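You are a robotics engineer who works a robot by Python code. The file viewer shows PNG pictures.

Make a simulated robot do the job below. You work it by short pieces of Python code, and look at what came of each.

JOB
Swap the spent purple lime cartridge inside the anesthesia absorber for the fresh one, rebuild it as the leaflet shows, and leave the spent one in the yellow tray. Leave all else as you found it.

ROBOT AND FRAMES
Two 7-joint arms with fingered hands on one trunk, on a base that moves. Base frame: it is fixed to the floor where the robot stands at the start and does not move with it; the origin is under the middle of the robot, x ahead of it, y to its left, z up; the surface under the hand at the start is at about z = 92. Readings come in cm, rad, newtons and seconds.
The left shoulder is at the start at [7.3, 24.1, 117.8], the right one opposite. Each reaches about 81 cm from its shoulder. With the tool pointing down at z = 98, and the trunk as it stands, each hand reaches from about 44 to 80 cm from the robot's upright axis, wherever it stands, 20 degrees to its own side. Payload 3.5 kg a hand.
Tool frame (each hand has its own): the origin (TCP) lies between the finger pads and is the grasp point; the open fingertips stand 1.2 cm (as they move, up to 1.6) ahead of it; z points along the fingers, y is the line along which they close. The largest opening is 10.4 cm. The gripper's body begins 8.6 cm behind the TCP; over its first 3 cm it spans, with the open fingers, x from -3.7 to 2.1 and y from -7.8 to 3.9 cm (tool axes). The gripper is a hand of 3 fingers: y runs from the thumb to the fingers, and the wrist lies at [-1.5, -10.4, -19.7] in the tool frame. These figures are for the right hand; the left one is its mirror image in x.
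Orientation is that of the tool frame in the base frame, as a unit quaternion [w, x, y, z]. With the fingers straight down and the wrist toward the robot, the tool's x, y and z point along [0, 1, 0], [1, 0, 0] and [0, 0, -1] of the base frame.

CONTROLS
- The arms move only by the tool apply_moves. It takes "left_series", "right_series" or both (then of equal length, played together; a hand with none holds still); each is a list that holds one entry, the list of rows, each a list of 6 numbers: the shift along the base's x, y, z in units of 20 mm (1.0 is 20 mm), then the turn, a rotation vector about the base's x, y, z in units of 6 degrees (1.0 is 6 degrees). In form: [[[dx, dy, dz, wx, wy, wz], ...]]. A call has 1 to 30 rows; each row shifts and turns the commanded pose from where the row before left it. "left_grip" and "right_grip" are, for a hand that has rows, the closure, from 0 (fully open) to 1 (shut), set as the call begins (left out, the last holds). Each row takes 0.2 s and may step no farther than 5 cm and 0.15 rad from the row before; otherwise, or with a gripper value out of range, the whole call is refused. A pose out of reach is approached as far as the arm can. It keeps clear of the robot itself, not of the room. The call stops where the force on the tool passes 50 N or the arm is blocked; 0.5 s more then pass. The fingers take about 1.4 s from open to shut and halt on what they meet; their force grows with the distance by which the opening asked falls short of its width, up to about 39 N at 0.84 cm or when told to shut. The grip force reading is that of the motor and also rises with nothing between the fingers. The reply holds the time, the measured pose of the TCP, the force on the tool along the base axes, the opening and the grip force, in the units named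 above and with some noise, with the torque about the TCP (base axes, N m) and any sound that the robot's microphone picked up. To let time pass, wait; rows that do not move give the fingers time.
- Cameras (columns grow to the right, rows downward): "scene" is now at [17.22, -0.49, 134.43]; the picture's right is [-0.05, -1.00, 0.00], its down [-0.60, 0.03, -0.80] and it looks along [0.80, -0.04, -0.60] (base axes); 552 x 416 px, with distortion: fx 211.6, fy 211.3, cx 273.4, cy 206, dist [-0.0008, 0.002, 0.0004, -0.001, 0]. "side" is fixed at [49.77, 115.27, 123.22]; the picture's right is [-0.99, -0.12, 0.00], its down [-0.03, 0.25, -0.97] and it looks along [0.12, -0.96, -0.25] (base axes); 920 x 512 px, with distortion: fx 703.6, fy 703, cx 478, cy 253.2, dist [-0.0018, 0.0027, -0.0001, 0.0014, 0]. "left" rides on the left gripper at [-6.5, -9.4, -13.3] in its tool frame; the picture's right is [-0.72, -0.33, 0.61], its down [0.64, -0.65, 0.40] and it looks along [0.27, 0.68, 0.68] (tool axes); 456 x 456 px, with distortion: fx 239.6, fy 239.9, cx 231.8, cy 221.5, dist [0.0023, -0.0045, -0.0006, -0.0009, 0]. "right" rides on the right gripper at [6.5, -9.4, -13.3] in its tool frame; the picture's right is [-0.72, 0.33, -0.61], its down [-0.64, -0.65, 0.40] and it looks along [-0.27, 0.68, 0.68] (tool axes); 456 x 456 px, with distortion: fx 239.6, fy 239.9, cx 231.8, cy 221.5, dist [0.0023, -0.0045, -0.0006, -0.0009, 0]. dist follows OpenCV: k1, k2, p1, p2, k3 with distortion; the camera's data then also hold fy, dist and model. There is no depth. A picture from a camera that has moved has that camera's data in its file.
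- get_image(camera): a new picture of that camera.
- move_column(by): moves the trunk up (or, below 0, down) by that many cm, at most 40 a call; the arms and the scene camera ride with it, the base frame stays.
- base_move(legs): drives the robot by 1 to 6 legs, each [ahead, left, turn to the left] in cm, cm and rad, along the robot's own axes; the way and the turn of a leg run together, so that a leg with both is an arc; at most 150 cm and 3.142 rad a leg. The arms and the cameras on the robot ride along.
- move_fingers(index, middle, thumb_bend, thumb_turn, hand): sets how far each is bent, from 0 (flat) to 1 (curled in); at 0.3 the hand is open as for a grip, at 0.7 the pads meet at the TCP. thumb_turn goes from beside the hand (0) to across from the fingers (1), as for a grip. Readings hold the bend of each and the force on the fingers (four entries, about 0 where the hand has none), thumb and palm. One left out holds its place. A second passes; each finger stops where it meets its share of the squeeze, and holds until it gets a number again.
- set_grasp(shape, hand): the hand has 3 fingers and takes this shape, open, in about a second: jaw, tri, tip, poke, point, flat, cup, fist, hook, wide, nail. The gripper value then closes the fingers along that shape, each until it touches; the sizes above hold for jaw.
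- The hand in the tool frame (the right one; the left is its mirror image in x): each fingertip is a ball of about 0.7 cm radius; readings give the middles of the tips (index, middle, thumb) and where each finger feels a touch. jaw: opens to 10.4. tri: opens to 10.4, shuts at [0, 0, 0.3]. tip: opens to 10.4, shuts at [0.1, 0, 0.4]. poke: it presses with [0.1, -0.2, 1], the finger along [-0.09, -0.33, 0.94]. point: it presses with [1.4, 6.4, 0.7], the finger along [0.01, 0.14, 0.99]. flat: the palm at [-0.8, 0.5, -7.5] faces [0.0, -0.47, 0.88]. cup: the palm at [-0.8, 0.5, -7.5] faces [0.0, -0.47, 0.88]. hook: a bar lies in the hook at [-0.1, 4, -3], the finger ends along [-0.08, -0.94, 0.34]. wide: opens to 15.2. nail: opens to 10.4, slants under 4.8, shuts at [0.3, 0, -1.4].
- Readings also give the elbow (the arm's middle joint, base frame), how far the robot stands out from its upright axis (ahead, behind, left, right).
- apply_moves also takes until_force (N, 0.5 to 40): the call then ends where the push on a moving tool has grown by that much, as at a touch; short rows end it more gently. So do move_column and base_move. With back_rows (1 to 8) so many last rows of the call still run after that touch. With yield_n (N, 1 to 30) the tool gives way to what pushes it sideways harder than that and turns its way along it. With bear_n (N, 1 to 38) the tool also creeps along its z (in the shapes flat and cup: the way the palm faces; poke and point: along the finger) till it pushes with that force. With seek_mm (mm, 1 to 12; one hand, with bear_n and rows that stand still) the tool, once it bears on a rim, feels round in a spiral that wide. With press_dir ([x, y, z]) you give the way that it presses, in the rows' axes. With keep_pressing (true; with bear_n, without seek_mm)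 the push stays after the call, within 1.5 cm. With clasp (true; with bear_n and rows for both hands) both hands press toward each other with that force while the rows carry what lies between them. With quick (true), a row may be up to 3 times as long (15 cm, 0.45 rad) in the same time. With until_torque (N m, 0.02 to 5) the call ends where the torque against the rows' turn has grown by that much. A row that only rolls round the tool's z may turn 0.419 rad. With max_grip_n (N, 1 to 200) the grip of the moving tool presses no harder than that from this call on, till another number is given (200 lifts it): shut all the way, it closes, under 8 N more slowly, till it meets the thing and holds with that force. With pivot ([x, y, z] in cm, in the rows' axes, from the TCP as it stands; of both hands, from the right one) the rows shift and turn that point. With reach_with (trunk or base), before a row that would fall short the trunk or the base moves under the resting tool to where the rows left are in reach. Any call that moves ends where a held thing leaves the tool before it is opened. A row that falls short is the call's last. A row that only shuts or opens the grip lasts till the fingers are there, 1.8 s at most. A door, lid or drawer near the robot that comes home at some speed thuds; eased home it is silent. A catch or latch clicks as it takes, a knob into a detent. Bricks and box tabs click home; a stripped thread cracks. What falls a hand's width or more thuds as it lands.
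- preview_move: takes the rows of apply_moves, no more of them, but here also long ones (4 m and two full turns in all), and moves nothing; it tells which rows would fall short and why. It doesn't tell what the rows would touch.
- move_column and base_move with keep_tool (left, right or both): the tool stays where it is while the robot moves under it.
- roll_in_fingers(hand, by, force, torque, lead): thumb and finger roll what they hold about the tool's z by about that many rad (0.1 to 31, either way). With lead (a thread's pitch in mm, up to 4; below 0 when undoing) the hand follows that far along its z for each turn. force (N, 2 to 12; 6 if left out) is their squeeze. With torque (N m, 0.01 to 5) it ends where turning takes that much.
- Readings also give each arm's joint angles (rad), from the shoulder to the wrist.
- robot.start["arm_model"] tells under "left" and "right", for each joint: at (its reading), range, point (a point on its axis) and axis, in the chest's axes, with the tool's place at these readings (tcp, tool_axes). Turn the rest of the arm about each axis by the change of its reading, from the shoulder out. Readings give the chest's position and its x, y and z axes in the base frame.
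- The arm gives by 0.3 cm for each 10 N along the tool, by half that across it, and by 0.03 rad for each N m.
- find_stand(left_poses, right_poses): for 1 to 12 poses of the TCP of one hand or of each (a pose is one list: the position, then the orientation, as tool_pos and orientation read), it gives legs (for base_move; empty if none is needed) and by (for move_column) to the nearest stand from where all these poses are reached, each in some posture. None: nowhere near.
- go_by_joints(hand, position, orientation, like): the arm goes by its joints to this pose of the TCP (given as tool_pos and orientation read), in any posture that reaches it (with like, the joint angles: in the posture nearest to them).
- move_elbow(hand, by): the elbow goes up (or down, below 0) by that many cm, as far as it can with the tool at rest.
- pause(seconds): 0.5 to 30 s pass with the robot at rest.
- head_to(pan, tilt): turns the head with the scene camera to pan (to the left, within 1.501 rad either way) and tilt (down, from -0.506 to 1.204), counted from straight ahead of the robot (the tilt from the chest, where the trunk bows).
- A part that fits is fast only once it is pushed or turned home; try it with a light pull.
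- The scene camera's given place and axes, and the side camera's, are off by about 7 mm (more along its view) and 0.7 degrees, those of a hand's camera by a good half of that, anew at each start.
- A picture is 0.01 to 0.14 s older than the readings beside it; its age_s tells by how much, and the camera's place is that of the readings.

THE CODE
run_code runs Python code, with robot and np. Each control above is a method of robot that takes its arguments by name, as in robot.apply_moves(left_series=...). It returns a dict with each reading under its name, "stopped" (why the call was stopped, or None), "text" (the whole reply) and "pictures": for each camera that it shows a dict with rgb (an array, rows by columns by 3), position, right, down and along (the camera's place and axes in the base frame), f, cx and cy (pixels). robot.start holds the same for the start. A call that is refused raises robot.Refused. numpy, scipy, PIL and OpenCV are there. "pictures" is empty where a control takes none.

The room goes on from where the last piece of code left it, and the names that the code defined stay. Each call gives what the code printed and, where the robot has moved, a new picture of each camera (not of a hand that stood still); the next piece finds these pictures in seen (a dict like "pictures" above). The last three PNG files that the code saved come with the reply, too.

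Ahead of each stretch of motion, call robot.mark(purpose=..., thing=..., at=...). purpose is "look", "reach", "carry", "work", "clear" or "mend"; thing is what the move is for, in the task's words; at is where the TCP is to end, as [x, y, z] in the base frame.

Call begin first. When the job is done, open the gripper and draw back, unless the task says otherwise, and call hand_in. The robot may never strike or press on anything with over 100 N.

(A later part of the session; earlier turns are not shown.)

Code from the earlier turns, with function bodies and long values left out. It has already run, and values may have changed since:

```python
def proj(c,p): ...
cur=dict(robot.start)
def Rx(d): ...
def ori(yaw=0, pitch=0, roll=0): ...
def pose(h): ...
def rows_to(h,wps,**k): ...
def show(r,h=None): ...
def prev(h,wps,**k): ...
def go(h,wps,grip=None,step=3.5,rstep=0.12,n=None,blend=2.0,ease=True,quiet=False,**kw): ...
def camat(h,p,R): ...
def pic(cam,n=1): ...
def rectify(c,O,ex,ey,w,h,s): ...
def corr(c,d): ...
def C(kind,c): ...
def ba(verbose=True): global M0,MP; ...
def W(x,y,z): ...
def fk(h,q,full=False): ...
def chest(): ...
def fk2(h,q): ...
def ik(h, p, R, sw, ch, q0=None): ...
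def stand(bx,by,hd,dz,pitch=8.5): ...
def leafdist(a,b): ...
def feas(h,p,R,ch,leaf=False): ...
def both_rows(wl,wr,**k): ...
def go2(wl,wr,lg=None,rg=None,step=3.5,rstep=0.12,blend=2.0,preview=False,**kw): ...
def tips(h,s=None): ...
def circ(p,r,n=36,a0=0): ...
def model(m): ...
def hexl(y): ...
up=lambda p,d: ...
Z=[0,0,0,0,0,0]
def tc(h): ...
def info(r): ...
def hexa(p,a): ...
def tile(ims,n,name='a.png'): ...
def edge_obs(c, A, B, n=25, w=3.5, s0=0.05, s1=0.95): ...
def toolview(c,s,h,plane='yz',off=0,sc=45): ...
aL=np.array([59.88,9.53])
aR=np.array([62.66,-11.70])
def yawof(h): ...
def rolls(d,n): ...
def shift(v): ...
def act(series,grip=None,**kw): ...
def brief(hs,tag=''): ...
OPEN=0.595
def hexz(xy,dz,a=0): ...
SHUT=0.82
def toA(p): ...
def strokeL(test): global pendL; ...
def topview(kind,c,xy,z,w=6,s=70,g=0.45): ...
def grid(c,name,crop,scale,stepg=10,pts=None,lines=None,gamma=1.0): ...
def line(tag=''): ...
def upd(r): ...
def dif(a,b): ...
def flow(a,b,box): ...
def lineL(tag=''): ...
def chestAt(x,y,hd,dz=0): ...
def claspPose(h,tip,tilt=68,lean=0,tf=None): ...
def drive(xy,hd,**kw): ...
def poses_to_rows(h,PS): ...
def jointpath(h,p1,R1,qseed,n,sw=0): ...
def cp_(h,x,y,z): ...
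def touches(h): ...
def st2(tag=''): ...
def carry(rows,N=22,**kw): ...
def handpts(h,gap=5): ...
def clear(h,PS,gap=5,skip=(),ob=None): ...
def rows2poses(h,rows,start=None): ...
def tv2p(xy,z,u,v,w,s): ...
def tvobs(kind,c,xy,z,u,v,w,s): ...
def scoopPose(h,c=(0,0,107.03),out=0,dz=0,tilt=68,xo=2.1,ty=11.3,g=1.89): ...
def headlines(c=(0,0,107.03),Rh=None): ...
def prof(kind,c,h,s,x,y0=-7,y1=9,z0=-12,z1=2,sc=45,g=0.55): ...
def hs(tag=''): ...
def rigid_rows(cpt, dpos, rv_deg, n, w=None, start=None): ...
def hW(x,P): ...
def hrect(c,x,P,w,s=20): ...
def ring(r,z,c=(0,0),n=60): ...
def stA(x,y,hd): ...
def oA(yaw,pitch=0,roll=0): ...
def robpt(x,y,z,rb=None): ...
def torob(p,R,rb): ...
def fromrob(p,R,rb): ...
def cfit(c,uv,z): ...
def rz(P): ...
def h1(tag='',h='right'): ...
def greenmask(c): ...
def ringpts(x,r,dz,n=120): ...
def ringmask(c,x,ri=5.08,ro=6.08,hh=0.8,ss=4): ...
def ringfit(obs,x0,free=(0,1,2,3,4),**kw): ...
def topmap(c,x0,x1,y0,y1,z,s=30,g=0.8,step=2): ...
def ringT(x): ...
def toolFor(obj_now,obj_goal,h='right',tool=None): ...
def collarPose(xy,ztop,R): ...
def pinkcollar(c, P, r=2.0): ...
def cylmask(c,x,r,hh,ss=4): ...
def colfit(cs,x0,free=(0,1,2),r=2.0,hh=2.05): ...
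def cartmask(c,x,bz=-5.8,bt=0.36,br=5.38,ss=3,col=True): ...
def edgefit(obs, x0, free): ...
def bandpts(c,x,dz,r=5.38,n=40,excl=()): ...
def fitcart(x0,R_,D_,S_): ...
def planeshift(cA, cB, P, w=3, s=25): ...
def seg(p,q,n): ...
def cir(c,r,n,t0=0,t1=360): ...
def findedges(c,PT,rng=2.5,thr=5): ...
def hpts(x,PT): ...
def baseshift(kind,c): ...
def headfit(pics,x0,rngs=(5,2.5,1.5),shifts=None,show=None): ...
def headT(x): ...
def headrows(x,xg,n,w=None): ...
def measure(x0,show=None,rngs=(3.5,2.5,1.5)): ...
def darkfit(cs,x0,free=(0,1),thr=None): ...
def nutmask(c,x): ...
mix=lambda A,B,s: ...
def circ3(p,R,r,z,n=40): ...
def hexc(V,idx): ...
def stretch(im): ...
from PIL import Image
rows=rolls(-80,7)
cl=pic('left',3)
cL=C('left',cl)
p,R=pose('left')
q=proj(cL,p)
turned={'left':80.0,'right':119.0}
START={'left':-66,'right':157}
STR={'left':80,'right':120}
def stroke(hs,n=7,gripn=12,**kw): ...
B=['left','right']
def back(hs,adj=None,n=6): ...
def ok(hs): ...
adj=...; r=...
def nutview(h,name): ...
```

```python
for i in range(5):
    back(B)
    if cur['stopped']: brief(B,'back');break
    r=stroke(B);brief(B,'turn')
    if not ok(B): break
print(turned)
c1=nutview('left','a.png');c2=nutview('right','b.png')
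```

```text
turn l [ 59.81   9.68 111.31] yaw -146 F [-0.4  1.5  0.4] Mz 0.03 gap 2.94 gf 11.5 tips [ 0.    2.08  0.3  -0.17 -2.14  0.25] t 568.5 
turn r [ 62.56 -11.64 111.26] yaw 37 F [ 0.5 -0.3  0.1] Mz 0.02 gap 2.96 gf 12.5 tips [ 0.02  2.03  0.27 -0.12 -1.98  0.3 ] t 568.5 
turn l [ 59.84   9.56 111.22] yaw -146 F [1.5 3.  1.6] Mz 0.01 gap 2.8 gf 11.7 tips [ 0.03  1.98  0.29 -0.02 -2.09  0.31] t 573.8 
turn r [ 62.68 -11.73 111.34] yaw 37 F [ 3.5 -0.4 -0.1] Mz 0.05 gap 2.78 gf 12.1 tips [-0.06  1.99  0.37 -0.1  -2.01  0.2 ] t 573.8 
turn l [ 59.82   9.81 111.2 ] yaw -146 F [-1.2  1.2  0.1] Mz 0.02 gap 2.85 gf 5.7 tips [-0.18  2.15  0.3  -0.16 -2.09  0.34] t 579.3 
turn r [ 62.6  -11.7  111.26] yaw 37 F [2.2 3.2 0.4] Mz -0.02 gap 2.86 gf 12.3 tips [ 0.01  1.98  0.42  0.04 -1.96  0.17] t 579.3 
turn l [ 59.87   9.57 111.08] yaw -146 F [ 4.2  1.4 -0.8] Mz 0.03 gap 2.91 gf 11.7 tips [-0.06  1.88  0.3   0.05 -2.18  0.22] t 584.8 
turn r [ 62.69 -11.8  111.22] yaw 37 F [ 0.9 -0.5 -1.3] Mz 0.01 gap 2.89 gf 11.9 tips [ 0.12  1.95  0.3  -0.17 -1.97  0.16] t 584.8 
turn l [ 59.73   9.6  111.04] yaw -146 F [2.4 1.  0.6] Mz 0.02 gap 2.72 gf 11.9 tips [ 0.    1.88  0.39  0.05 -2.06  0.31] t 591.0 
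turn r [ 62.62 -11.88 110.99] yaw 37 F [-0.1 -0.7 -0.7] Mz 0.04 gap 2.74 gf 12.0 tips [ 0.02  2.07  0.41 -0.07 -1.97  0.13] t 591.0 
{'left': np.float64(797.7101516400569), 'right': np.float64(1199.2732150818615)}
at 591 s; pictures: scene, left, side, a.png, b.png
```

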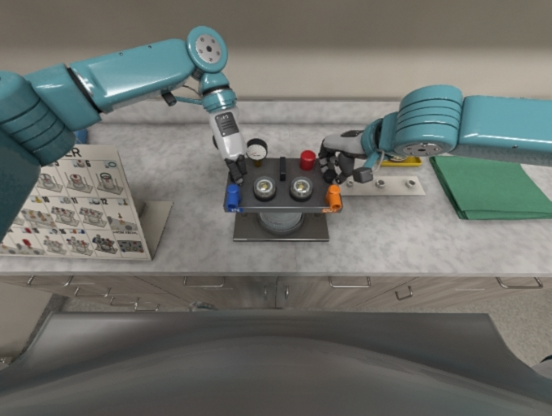

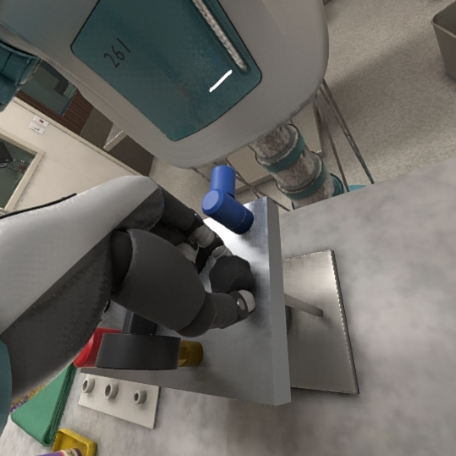

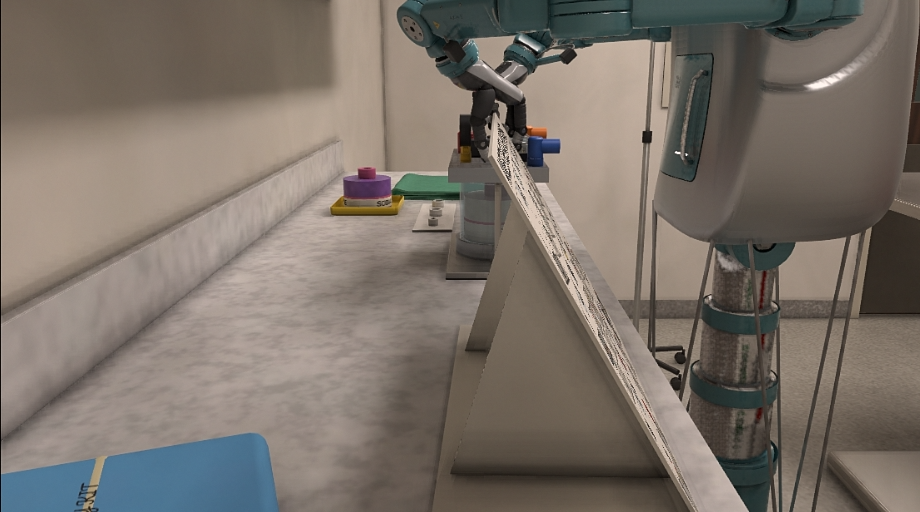

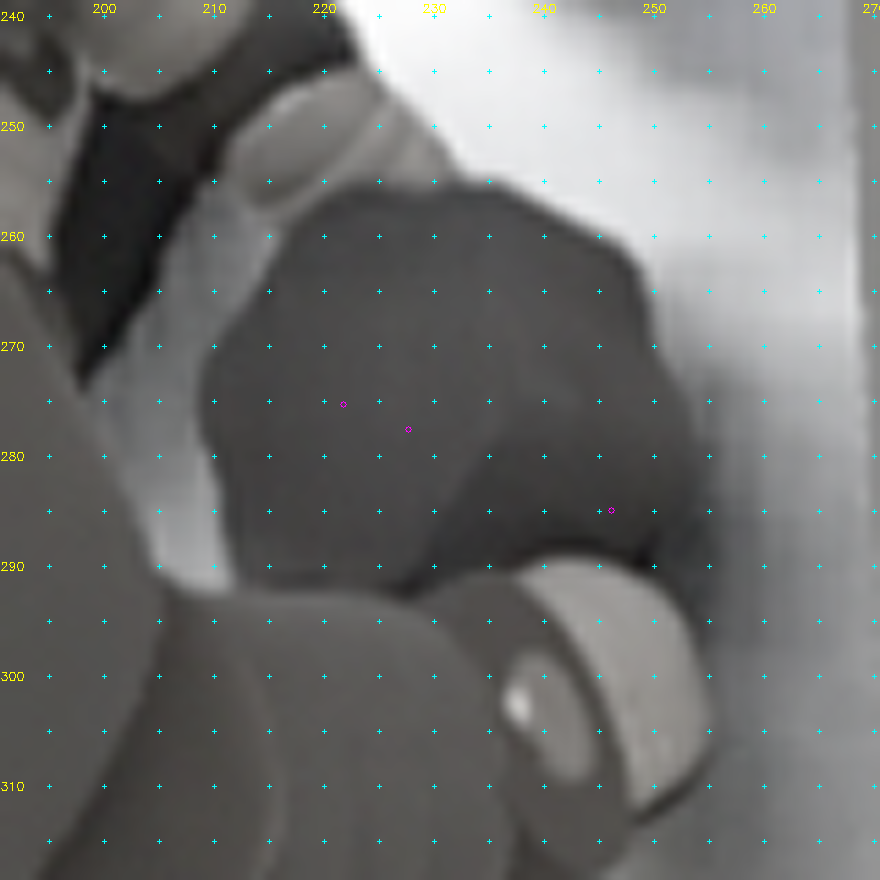

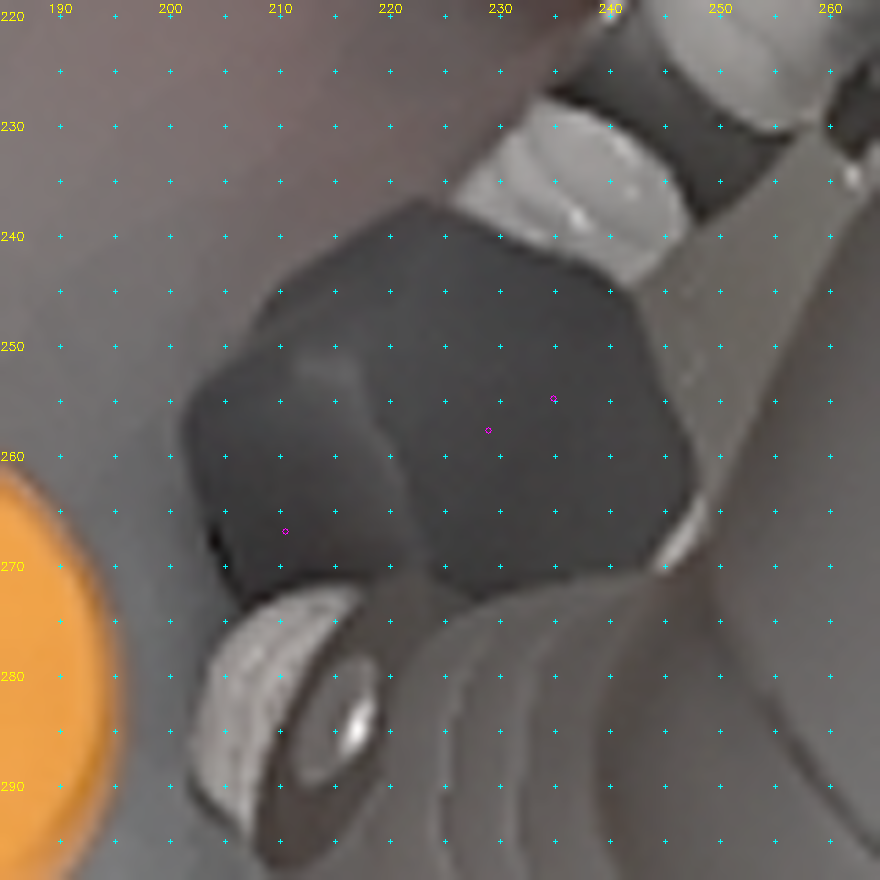

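```python
adj={'left':[0.03,0.03,0.15],'right':[0,0,0.03]}
for i in range(4):
    back(B,adj);adj=None
    if cur['stopped']: brief(B,'back');break
    r=stroke(B,n=8,until_torque=0.13);brief(B,'turn')
    if not ok(B): break
print(turned)
c1=nutview('left','a.png');c2=nutview('right','b.png')
```

```text
turn l [ 59.83   9.66 111.3 ] yaw -146 F [0.2 0.9 0.4] Mz 0.03 gap 2.77 gf 5.2 tips [ 0.01  1.93  0.34 -0.12 -2.1   0.32] t 596.8 
turn r [ 62.67 -11.79 111.14] yaw 37 F [ 2.6 -1.   0. ] Mz 0.05 gap 2.72 gf 11.7 tips [ 0.    2.03  0.47 -0.16 -2.07  0.19] t 596.8 
turn l [ 59.82   9.63 111.18] yaw -146 F [ 1.9  0.1 -0.4] Mz 0.04 gap 2.81 gf 12.3 tips [-0.09  2.    0.37 -0.08 -2.13  0.36] t 602.4 
turn r [ 62.74 -11.82 111.04] yaw 37 F [ 0.4  0.3 -0.1] Mz 0.02 gap 2.81 gf 11.8 tips [-0.08  1.98  0.44 -0.07 -2.18  0.22] t 602.4 
turn l [ 59.8    9.66 111.17] yaw -146 F [0.4 0.6 0.3] Mz 0.05 gap 2.82 gf 11.4 tips [-0.03  1.9   0.37 -0.02 -2.08  0.34] t 608.0 
turn r [ 62.76 -11.81 110.92] yaw 37 F [ 0.3  1.5 -0.2] Mz 0.09 gap 2.74 gf 12.3 tips [ 0.14  1.96  0.28 -0.01 -2.11  0.37] t 608.0 
turn l [ 59.82   9.65 111.14] yaw -146 F [ 3.3  0.  -0.1] Mz 0.05 gap 2.73 gf 12.2 tips [ 0.04  2.01  0.29 -0.19 -2.09  0.3 ] t 614.2 stopped in row 9 (right hand): the torque grew by the amount asked; the commanded pose is now the measured one
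turn r [ 62.71 -11.94 110.96] yaw 37 F [ 0.2  0.7 -0.2] Mz 0.1 gap 2.9 gf 12.0 tips [ 0.11  1.94  0.48 -0.1  -1.99  0.13] t 614.2 stopped in row 9 (right hand): the torque grew by the amount asked; the commanded pose is now the measured one
{'left': np.float64(1117.333226501984), 'right': np.float64(1679.8098563602146)}
at 614 s; pictures: scene, side, a.png, b.png
```

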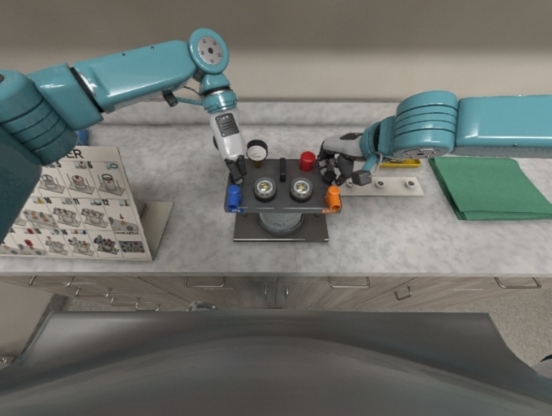

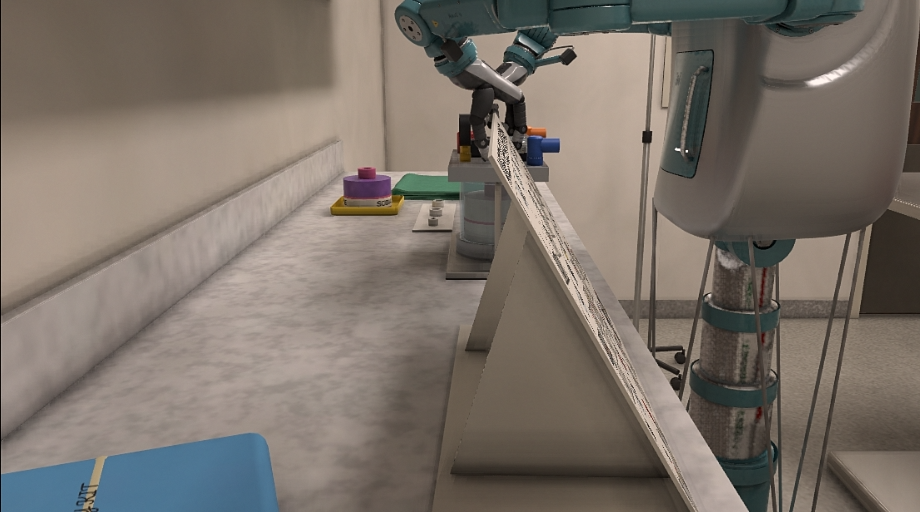

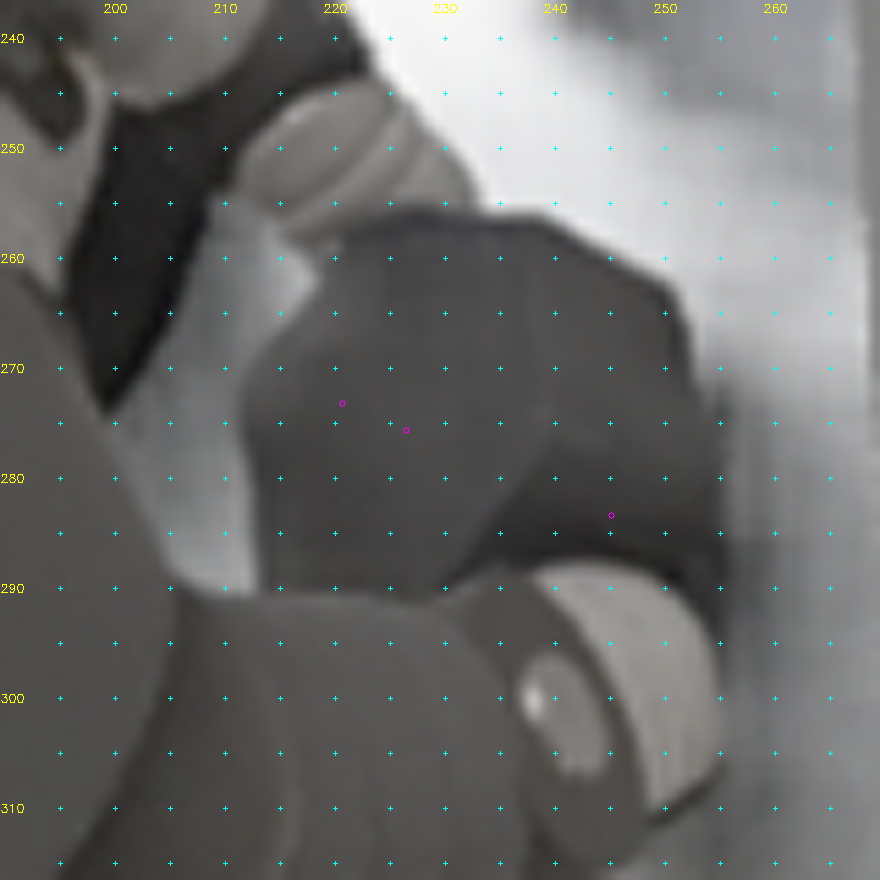

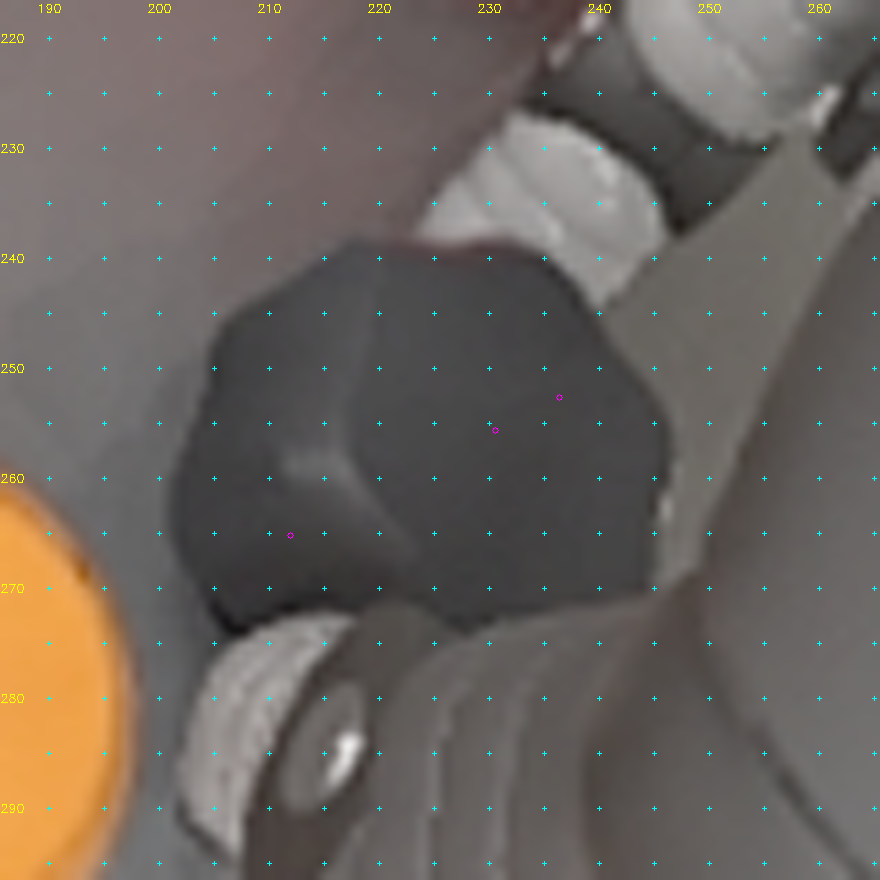

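```python
robot.mark(purpose='work',thing='left black nut',at=[59.82,9.63,110.95])
Lh=['left']
for i in range(6):
    back(Lh,None,n=5)
    if cur['stopped']: brief(Lh,'back');break
    r=stroke(Lh,n=6,until_torque=0.13);brief(Lh,'turn')
    if not ok(Lh): break
print(turned)
c1=nutview('left','a.png')
```

```text
turn l [ 59.81   9.75 111.09] yaw -146 F [0.6 2.6 0.6] Mz 0.05 gap 2.69 gf 11.7 tips [-0.05  1.98  0.36 -0.11 -2.08  0.36] t 619.2 
turn l [ 59.93   9.6  111.2 ] yaw -146 F [1.  1.7 0.1] Mz 0.11 gap 2.9 gf 11.8 tips [-0.14  1.97  0.36 -0.2  -2.13  0.22] t 624.2 
turn l [ 59.88   9.68 111.2 ] yaw -146 F [2.3 0.1 0.2] Mz 0.1 gap 2.64 gf 12.3 tips [-0.04  1.97  0.45 -0.12 -2.01  0.24] t 629.1 
turn l [ 59.94   9.7  111.18] yaw -146 F [-0.7 -0.7  0.1] Mz 0.16 gap 2.54 gf 12.3 tips [-0.01  1.98  0.39 -0.12 -2.06  0.28] t 634.9 stopped in row 7 (left hand): the torque grew by the amount asked; the commanded pose is now the measured one
{'left': np.float64(1437.6417591669458), 'right': np.float64(1679.8098563602146)}
at 635 s; pictures: scene, side, a.png
```

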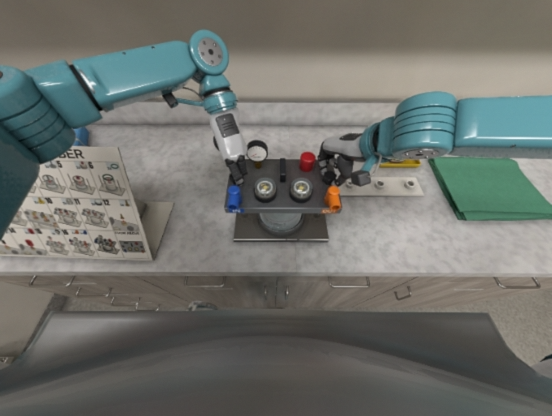

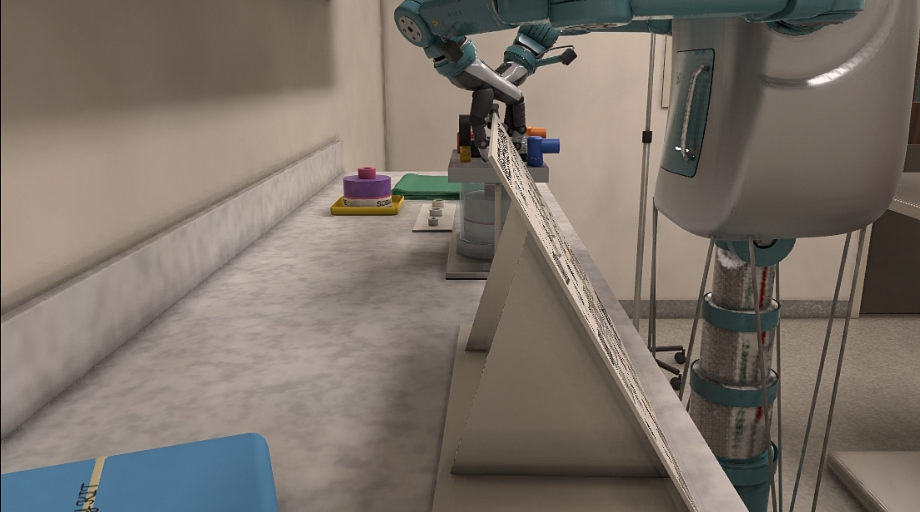

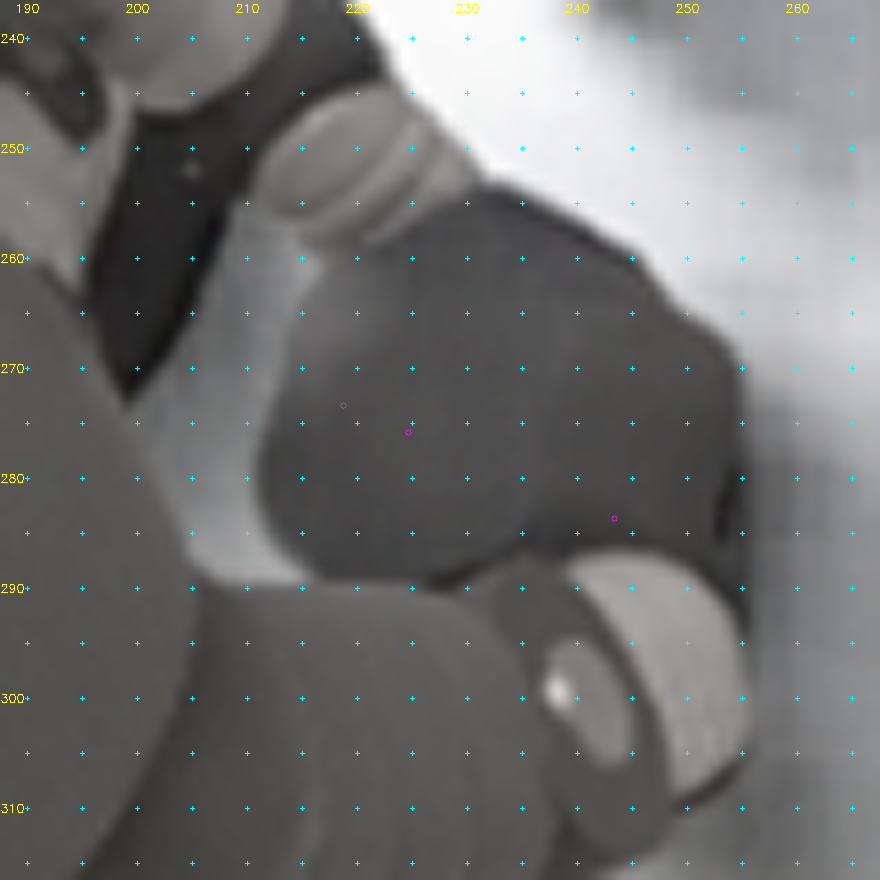

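```python
c1=C('left',pic('left',5));c2=C('right',pic('right',5))
def hexpts(a,z,ang,r=1.5): return np.array([[a[0]+r*np.cos(np.radians(ang+60*k)),a[1]+r*np.sin(np.radians(ang+60*k)),z] for k in range(6)])
def enh(c,lo,hi):
    d=dict(c);d['rgb']=(np.clip((c['rgb'].astype(float)-lo)/(hi-lo),0,1)*255).astype(np.uint8);return d
q=proj(c1,np.r_[aL,111.0]);grid(enh(c1,10,75),'a.png',(int(q[0])-35,int(q[1])-35,int(q[0])+35,int(q[1])+35),12,5,pts=hexpts(aL,111.45,-146+30))
q=proj(c2,np.r_[aR,111.0]);grid(enh(c2,10,75),'b.png',(int(q[0])-35,int(q[1])-35,int(q[0])+35,int(q[1])+35),12,5,pts=hexpts(aR,111.45,37+30))
r=upd(robot.pause(seconds=0.5)) if False else None
brief(B)
Image.fromarray(c1['rgb']).resize((912,912),Image.BICUBIC).save('c.png')
```

```text
l [ 59.94   9.7  111.18] yaw -146 F [-0.7 -0.7  0.1] Mz 0.16 gap 2.54 gf 12.3 tips [-0.01  1.98  0.39 -0.12 -2.06  0.28] t 634.9 stopped in row 7 (left hand): the torque grew by the amount asked; the commanded pose is now the measured one
 r [ 62.67 -11.9  110.98] yaw 37 F [0.5 2.8 0.4] Mz 0.07 gap 2.81 gf 11.9 tips [-0.04  2.02  0.38  0.01 -2.    0.17] t 634.9 stopped in row 7 (left hand): the torque grew by the amount asked; the commanded pose is now the measured one
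at 635 s; pictures: a.png, b.png, c.png
```

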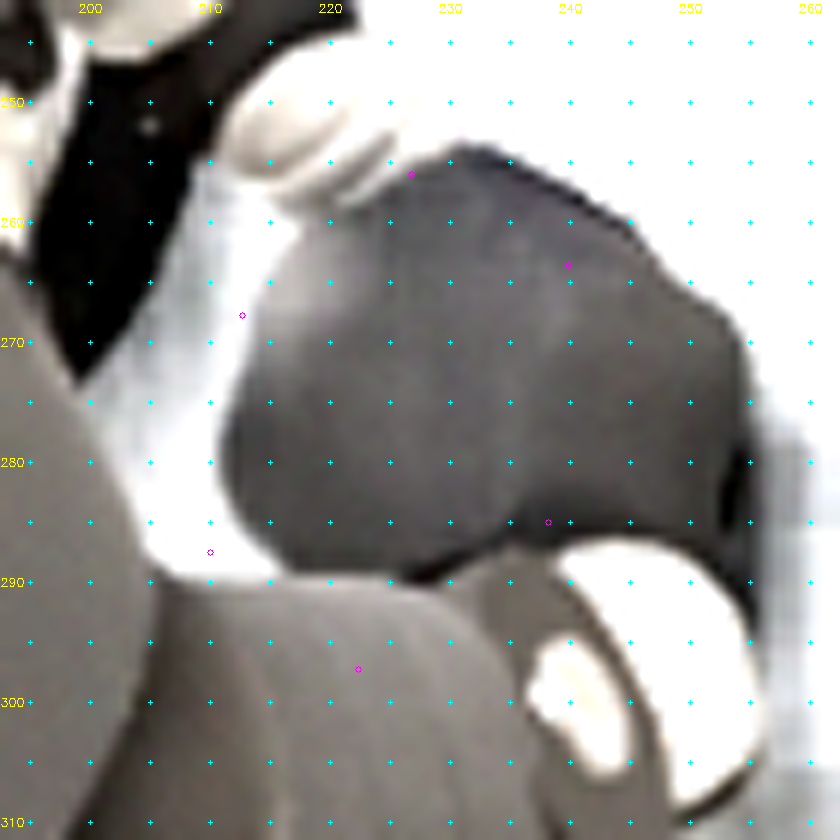

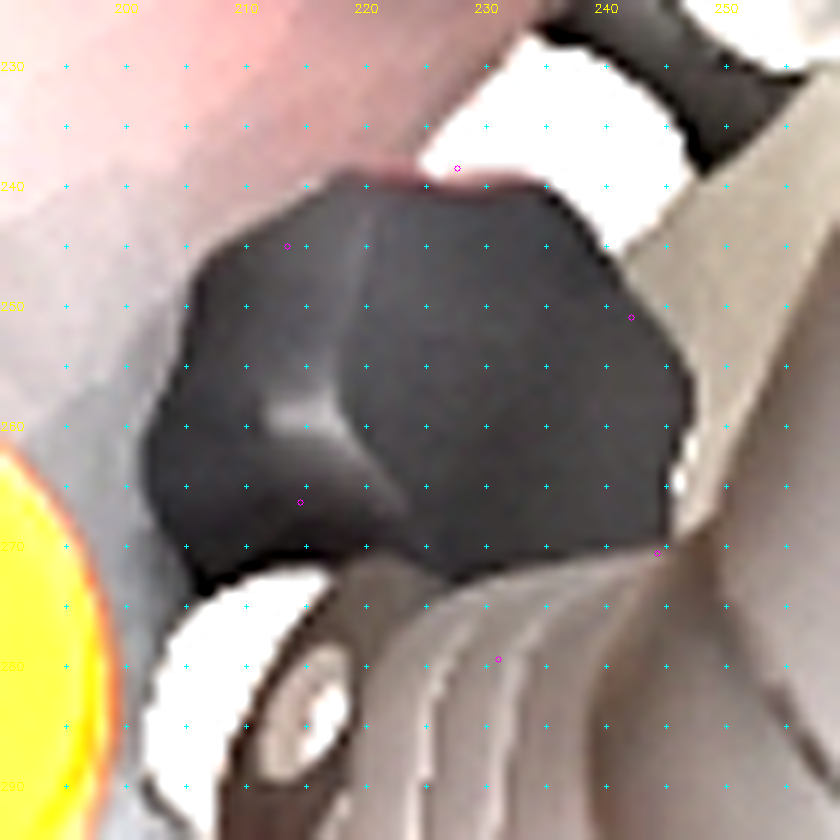

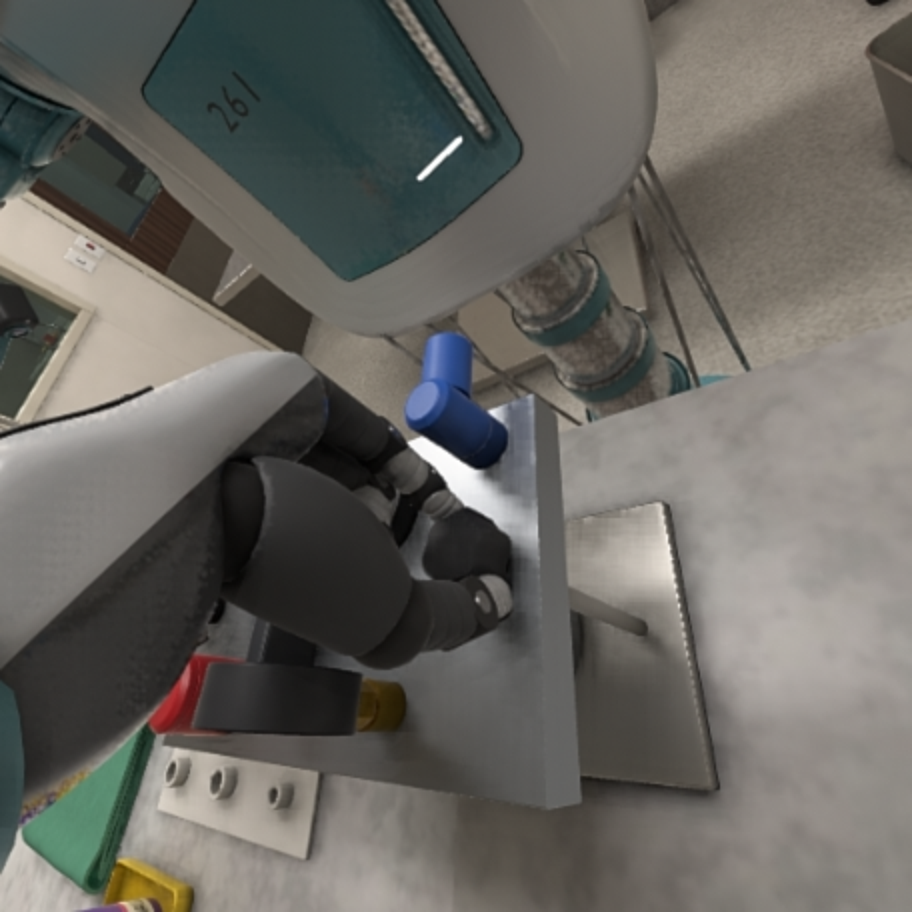

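```python
robot.mark(purpose='work',thing='two black nuts',at=[62.66,-11.8,111.0])
START={'left':-66,'right':139}
back(B,{'left':[-0.06,-0.04,-0.15],'right':[-0.05,0.08,0.03]},n=5);brief(B,'back')
r=act({'left':[Z],'right':[Z]},SHUT,max_grip_n=22);brief(B,'shut')
a0=C('left',pic('left',5));b0=C('right',pic('right',5))
y0=yawof('right')
r=act({'right':[[0,0,0,0,0,-1.0]]*16},until_torque=0.24);brief(['right'],'snug');print(y0-yawof('right'),[l for l in r['text'].split('\n') if 'sound' in l or 'hear' in l])
b1=C('right',pic('right',5))
def nv(c,h,name,ang):
    a=aL if h=='left' else aR
    x0,y0_=(195,240) if h=='left' else (190,222)
    grid(enh(c,10,85),name,(x0,y0_,x0+70,y0_+70),12,5,pts=hexpts(a,111.45,ang))
nv(b0,'right','a.png',y0+30);nv(b1,'right','b.png',yawof('right')+30)
```

```text
Traceback (most recent call last):
  File "code162", line 4, in <module>
    back(B,{'left':[-0.06,-0.04,-0.15],'right':[-0.05,0.08,0.03]},n=5);brief(B,'back')
    ~~~~^^^^^^^^^^^^^^^^^^^^^^^^^^^^^^^^^^^^^^^^^^^^^^^^^^^^^^^^^^^^^^
  File "code157", line 10, in back
    return act(S,OPEN)
  File "code31", line 11, in act
    return upd(robot.apply_moves(**a,**kw))
               ~~~~~~~~~~~~~~~~~^^^^^^^^^^
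Refused: row 3 steps farther than a row can; nothing moved
at 635 s; pictures: scene, side
```

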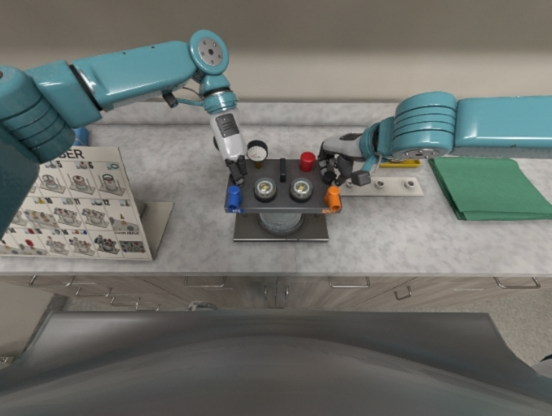

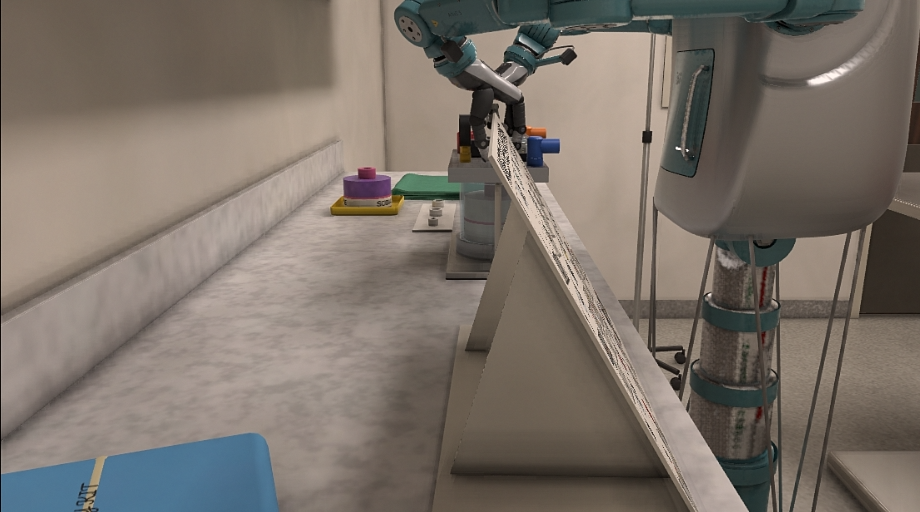

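```python
back(B,{'left':[-0.06,-0.04,-0.15],'right':[-0.05,0.08,0.03]},n=6);brief(B,'back')
r=act({'left':[Z],'right':[Z]},SHUT,max_grip_n=22);brief(B,'shut')
a0=C('left',pic('left',5));b0=C('right',pic('right',5))
y0=yawof('right')
r=act({'right':[[0,0,0,0,0,-1.0]]*16},until_torque=0.24);brief(['right'],'snug');print(y0-yawof('right'),[l for l in r['text'].split('\n') if 'sound' in l or 'hear' in l])
b1=C('right',pic('right',5))
def nv(c,h,name,ang):
    a=aL if h=='left' else aR
    x0,y0_=(195,240) if h=='left' else (190,222)
    grid(enh(c,10,85),name,(x0,y0_,x0+70,y0_+70),12,5,pts=hexpts(a,111.45,ang))
nv(b0,'right','a.png',y0+30);nv(b1,'right','b.png',yawof('right')+30)
```

```text
back l [ 59.88   9.56 111.02] yaw -66 F [ 1.  -0.2 -0.9] Mz -0.01 gap 4.32 gf 0.1 tips [-0.02  2.87  0.33 -0.01 -2.92  0.34] t 637.9 
back r [ 62.49 -11.68 111.01] yaw 139 F [1.  0.5 1.1] Mz -0.01 gap 4.34 gf 0.2 tips [ 0.05  2.79  0.45 -0.01 -2.88  0.18] t 637.9 
shut l [ 59.67   9.53 110.95] yaw -66 F [-1.6  0.8 -0.7] Mz 0.0 gap 2.82 gf 22.1 tips [-0.11  1.88  0.31 -0.03 -1.96  0.36] t 639.0 
shut r [ 62.44 -11.76 111.04] yaw 139 F [ 0.1 -2.2 -0.1] Mz 0.01 gap 2.99 gf 14.1 tips [ 0.17  1.78  0.3   0.03 -2.25  0.23] t 639.0 
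snug r [ 62.64 -11.72 110.96] yaw 106 F [ 0.1  0.8 -0.2] Mz 0.32 gap 2.5 gf 22.4 tips [ 0.06  1.67  0.28 -0.53 -2.18  0.24] t 641.1 stopped in row 7 (right hand): the torque grew by the amount asked; the commanded pose is now the measured one
32.90276481718051 []
at 641 s; pictures: scene, right, left, side, a.png, b.png
```

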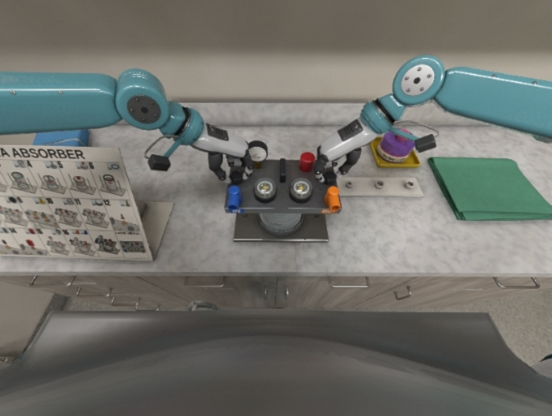

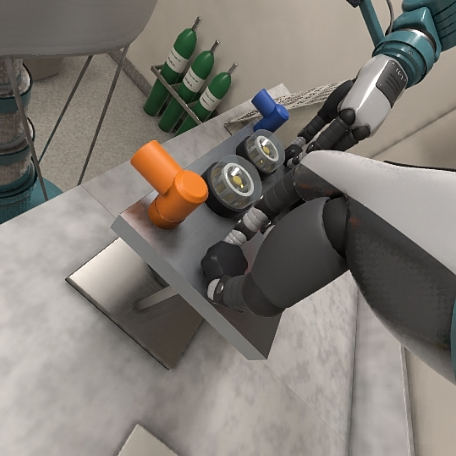

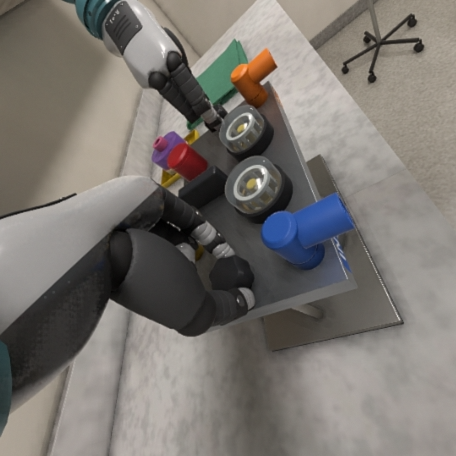

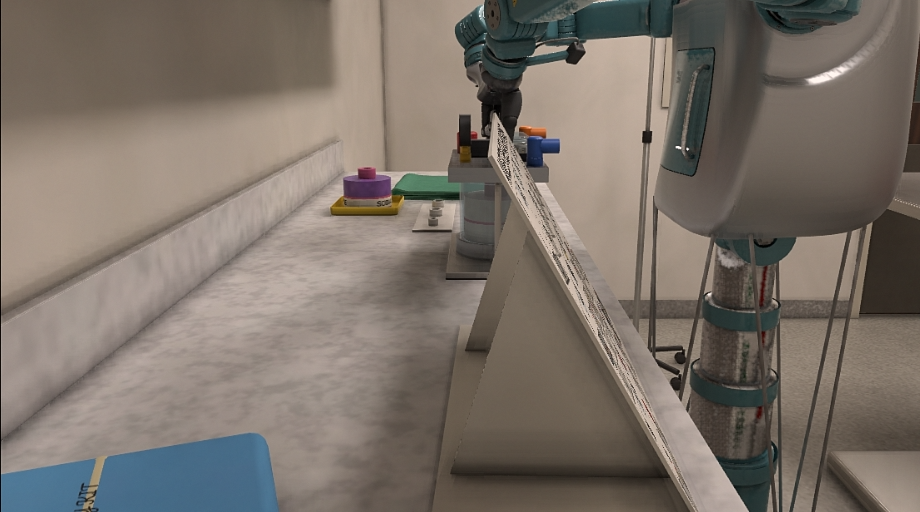

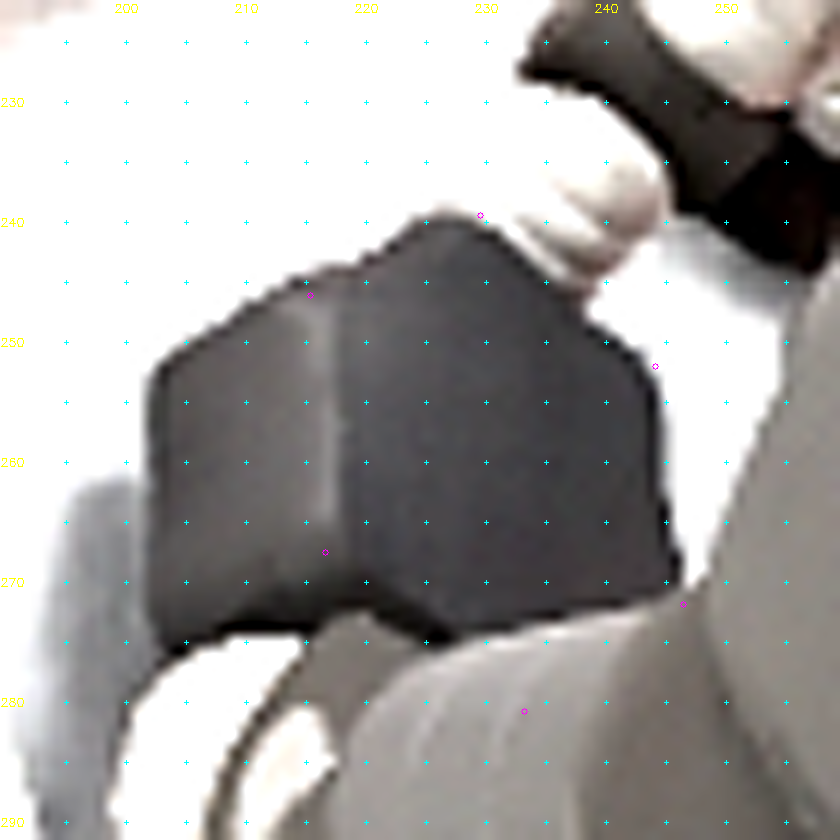

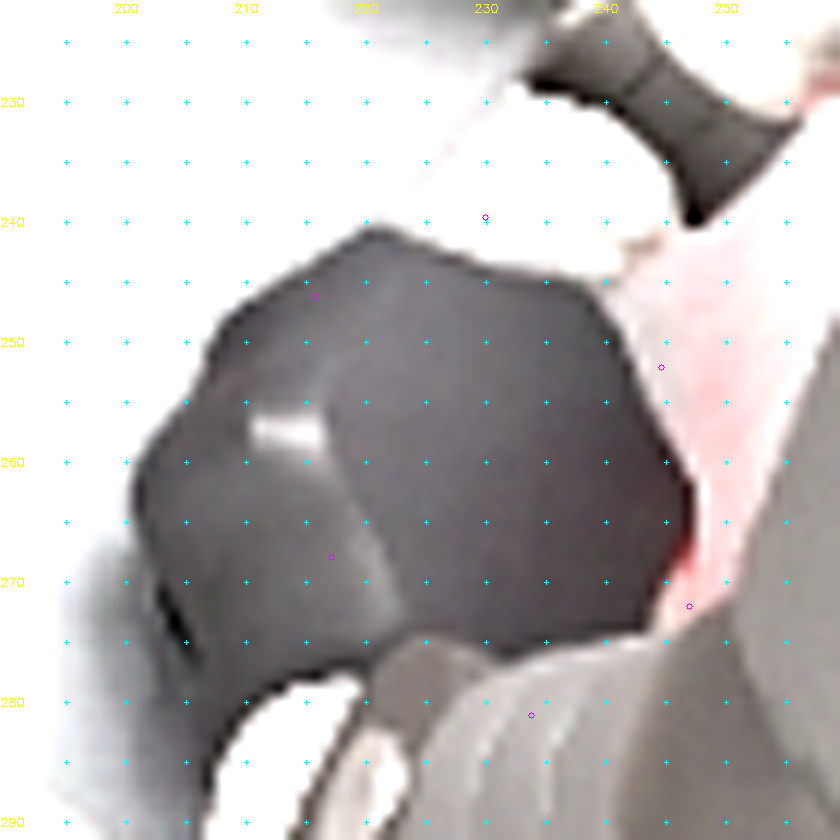

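```python
y0=yawof('left')
n=13
r=act({'left':[[0,0,0,0,0,-1.0]]*n,'right':[Z]*n},{'left':SHUT,'right':OPEN},until_torque=0.24);brief(B,'snug');print(y0-yawof('left'),[l for l in r['text'].split('\n') if 'sound' in l or 'hear' in l])
a1=C('left',pic('left',5))
nv(a0,'left','a.png',y0+30);nv(a1,'left','b.png',yawof('left')+30)
```

```text
snug l [ 59.68   9.89 111.03] yaw -144 F [-0.4  4.1 -0.4] Mz 0.17 gap 2.53 gf 21.7 tips [-0.02  1.98  0.28 -0.34 -1.85  0.28] t 644.2 
snug r [ 62.67 -11.72 110.96] yaw 105 F [ 0.3 -0.9 -1.3] Mz -0.04 gap 4.44 gf 0.0 tips [ 0.    2.79  0.39 -0.04 -2.96  0.31] t 644.2 
77.8829940896741 []
at 644 s; pictures: scene, right, left, side, a.png, b.png
```

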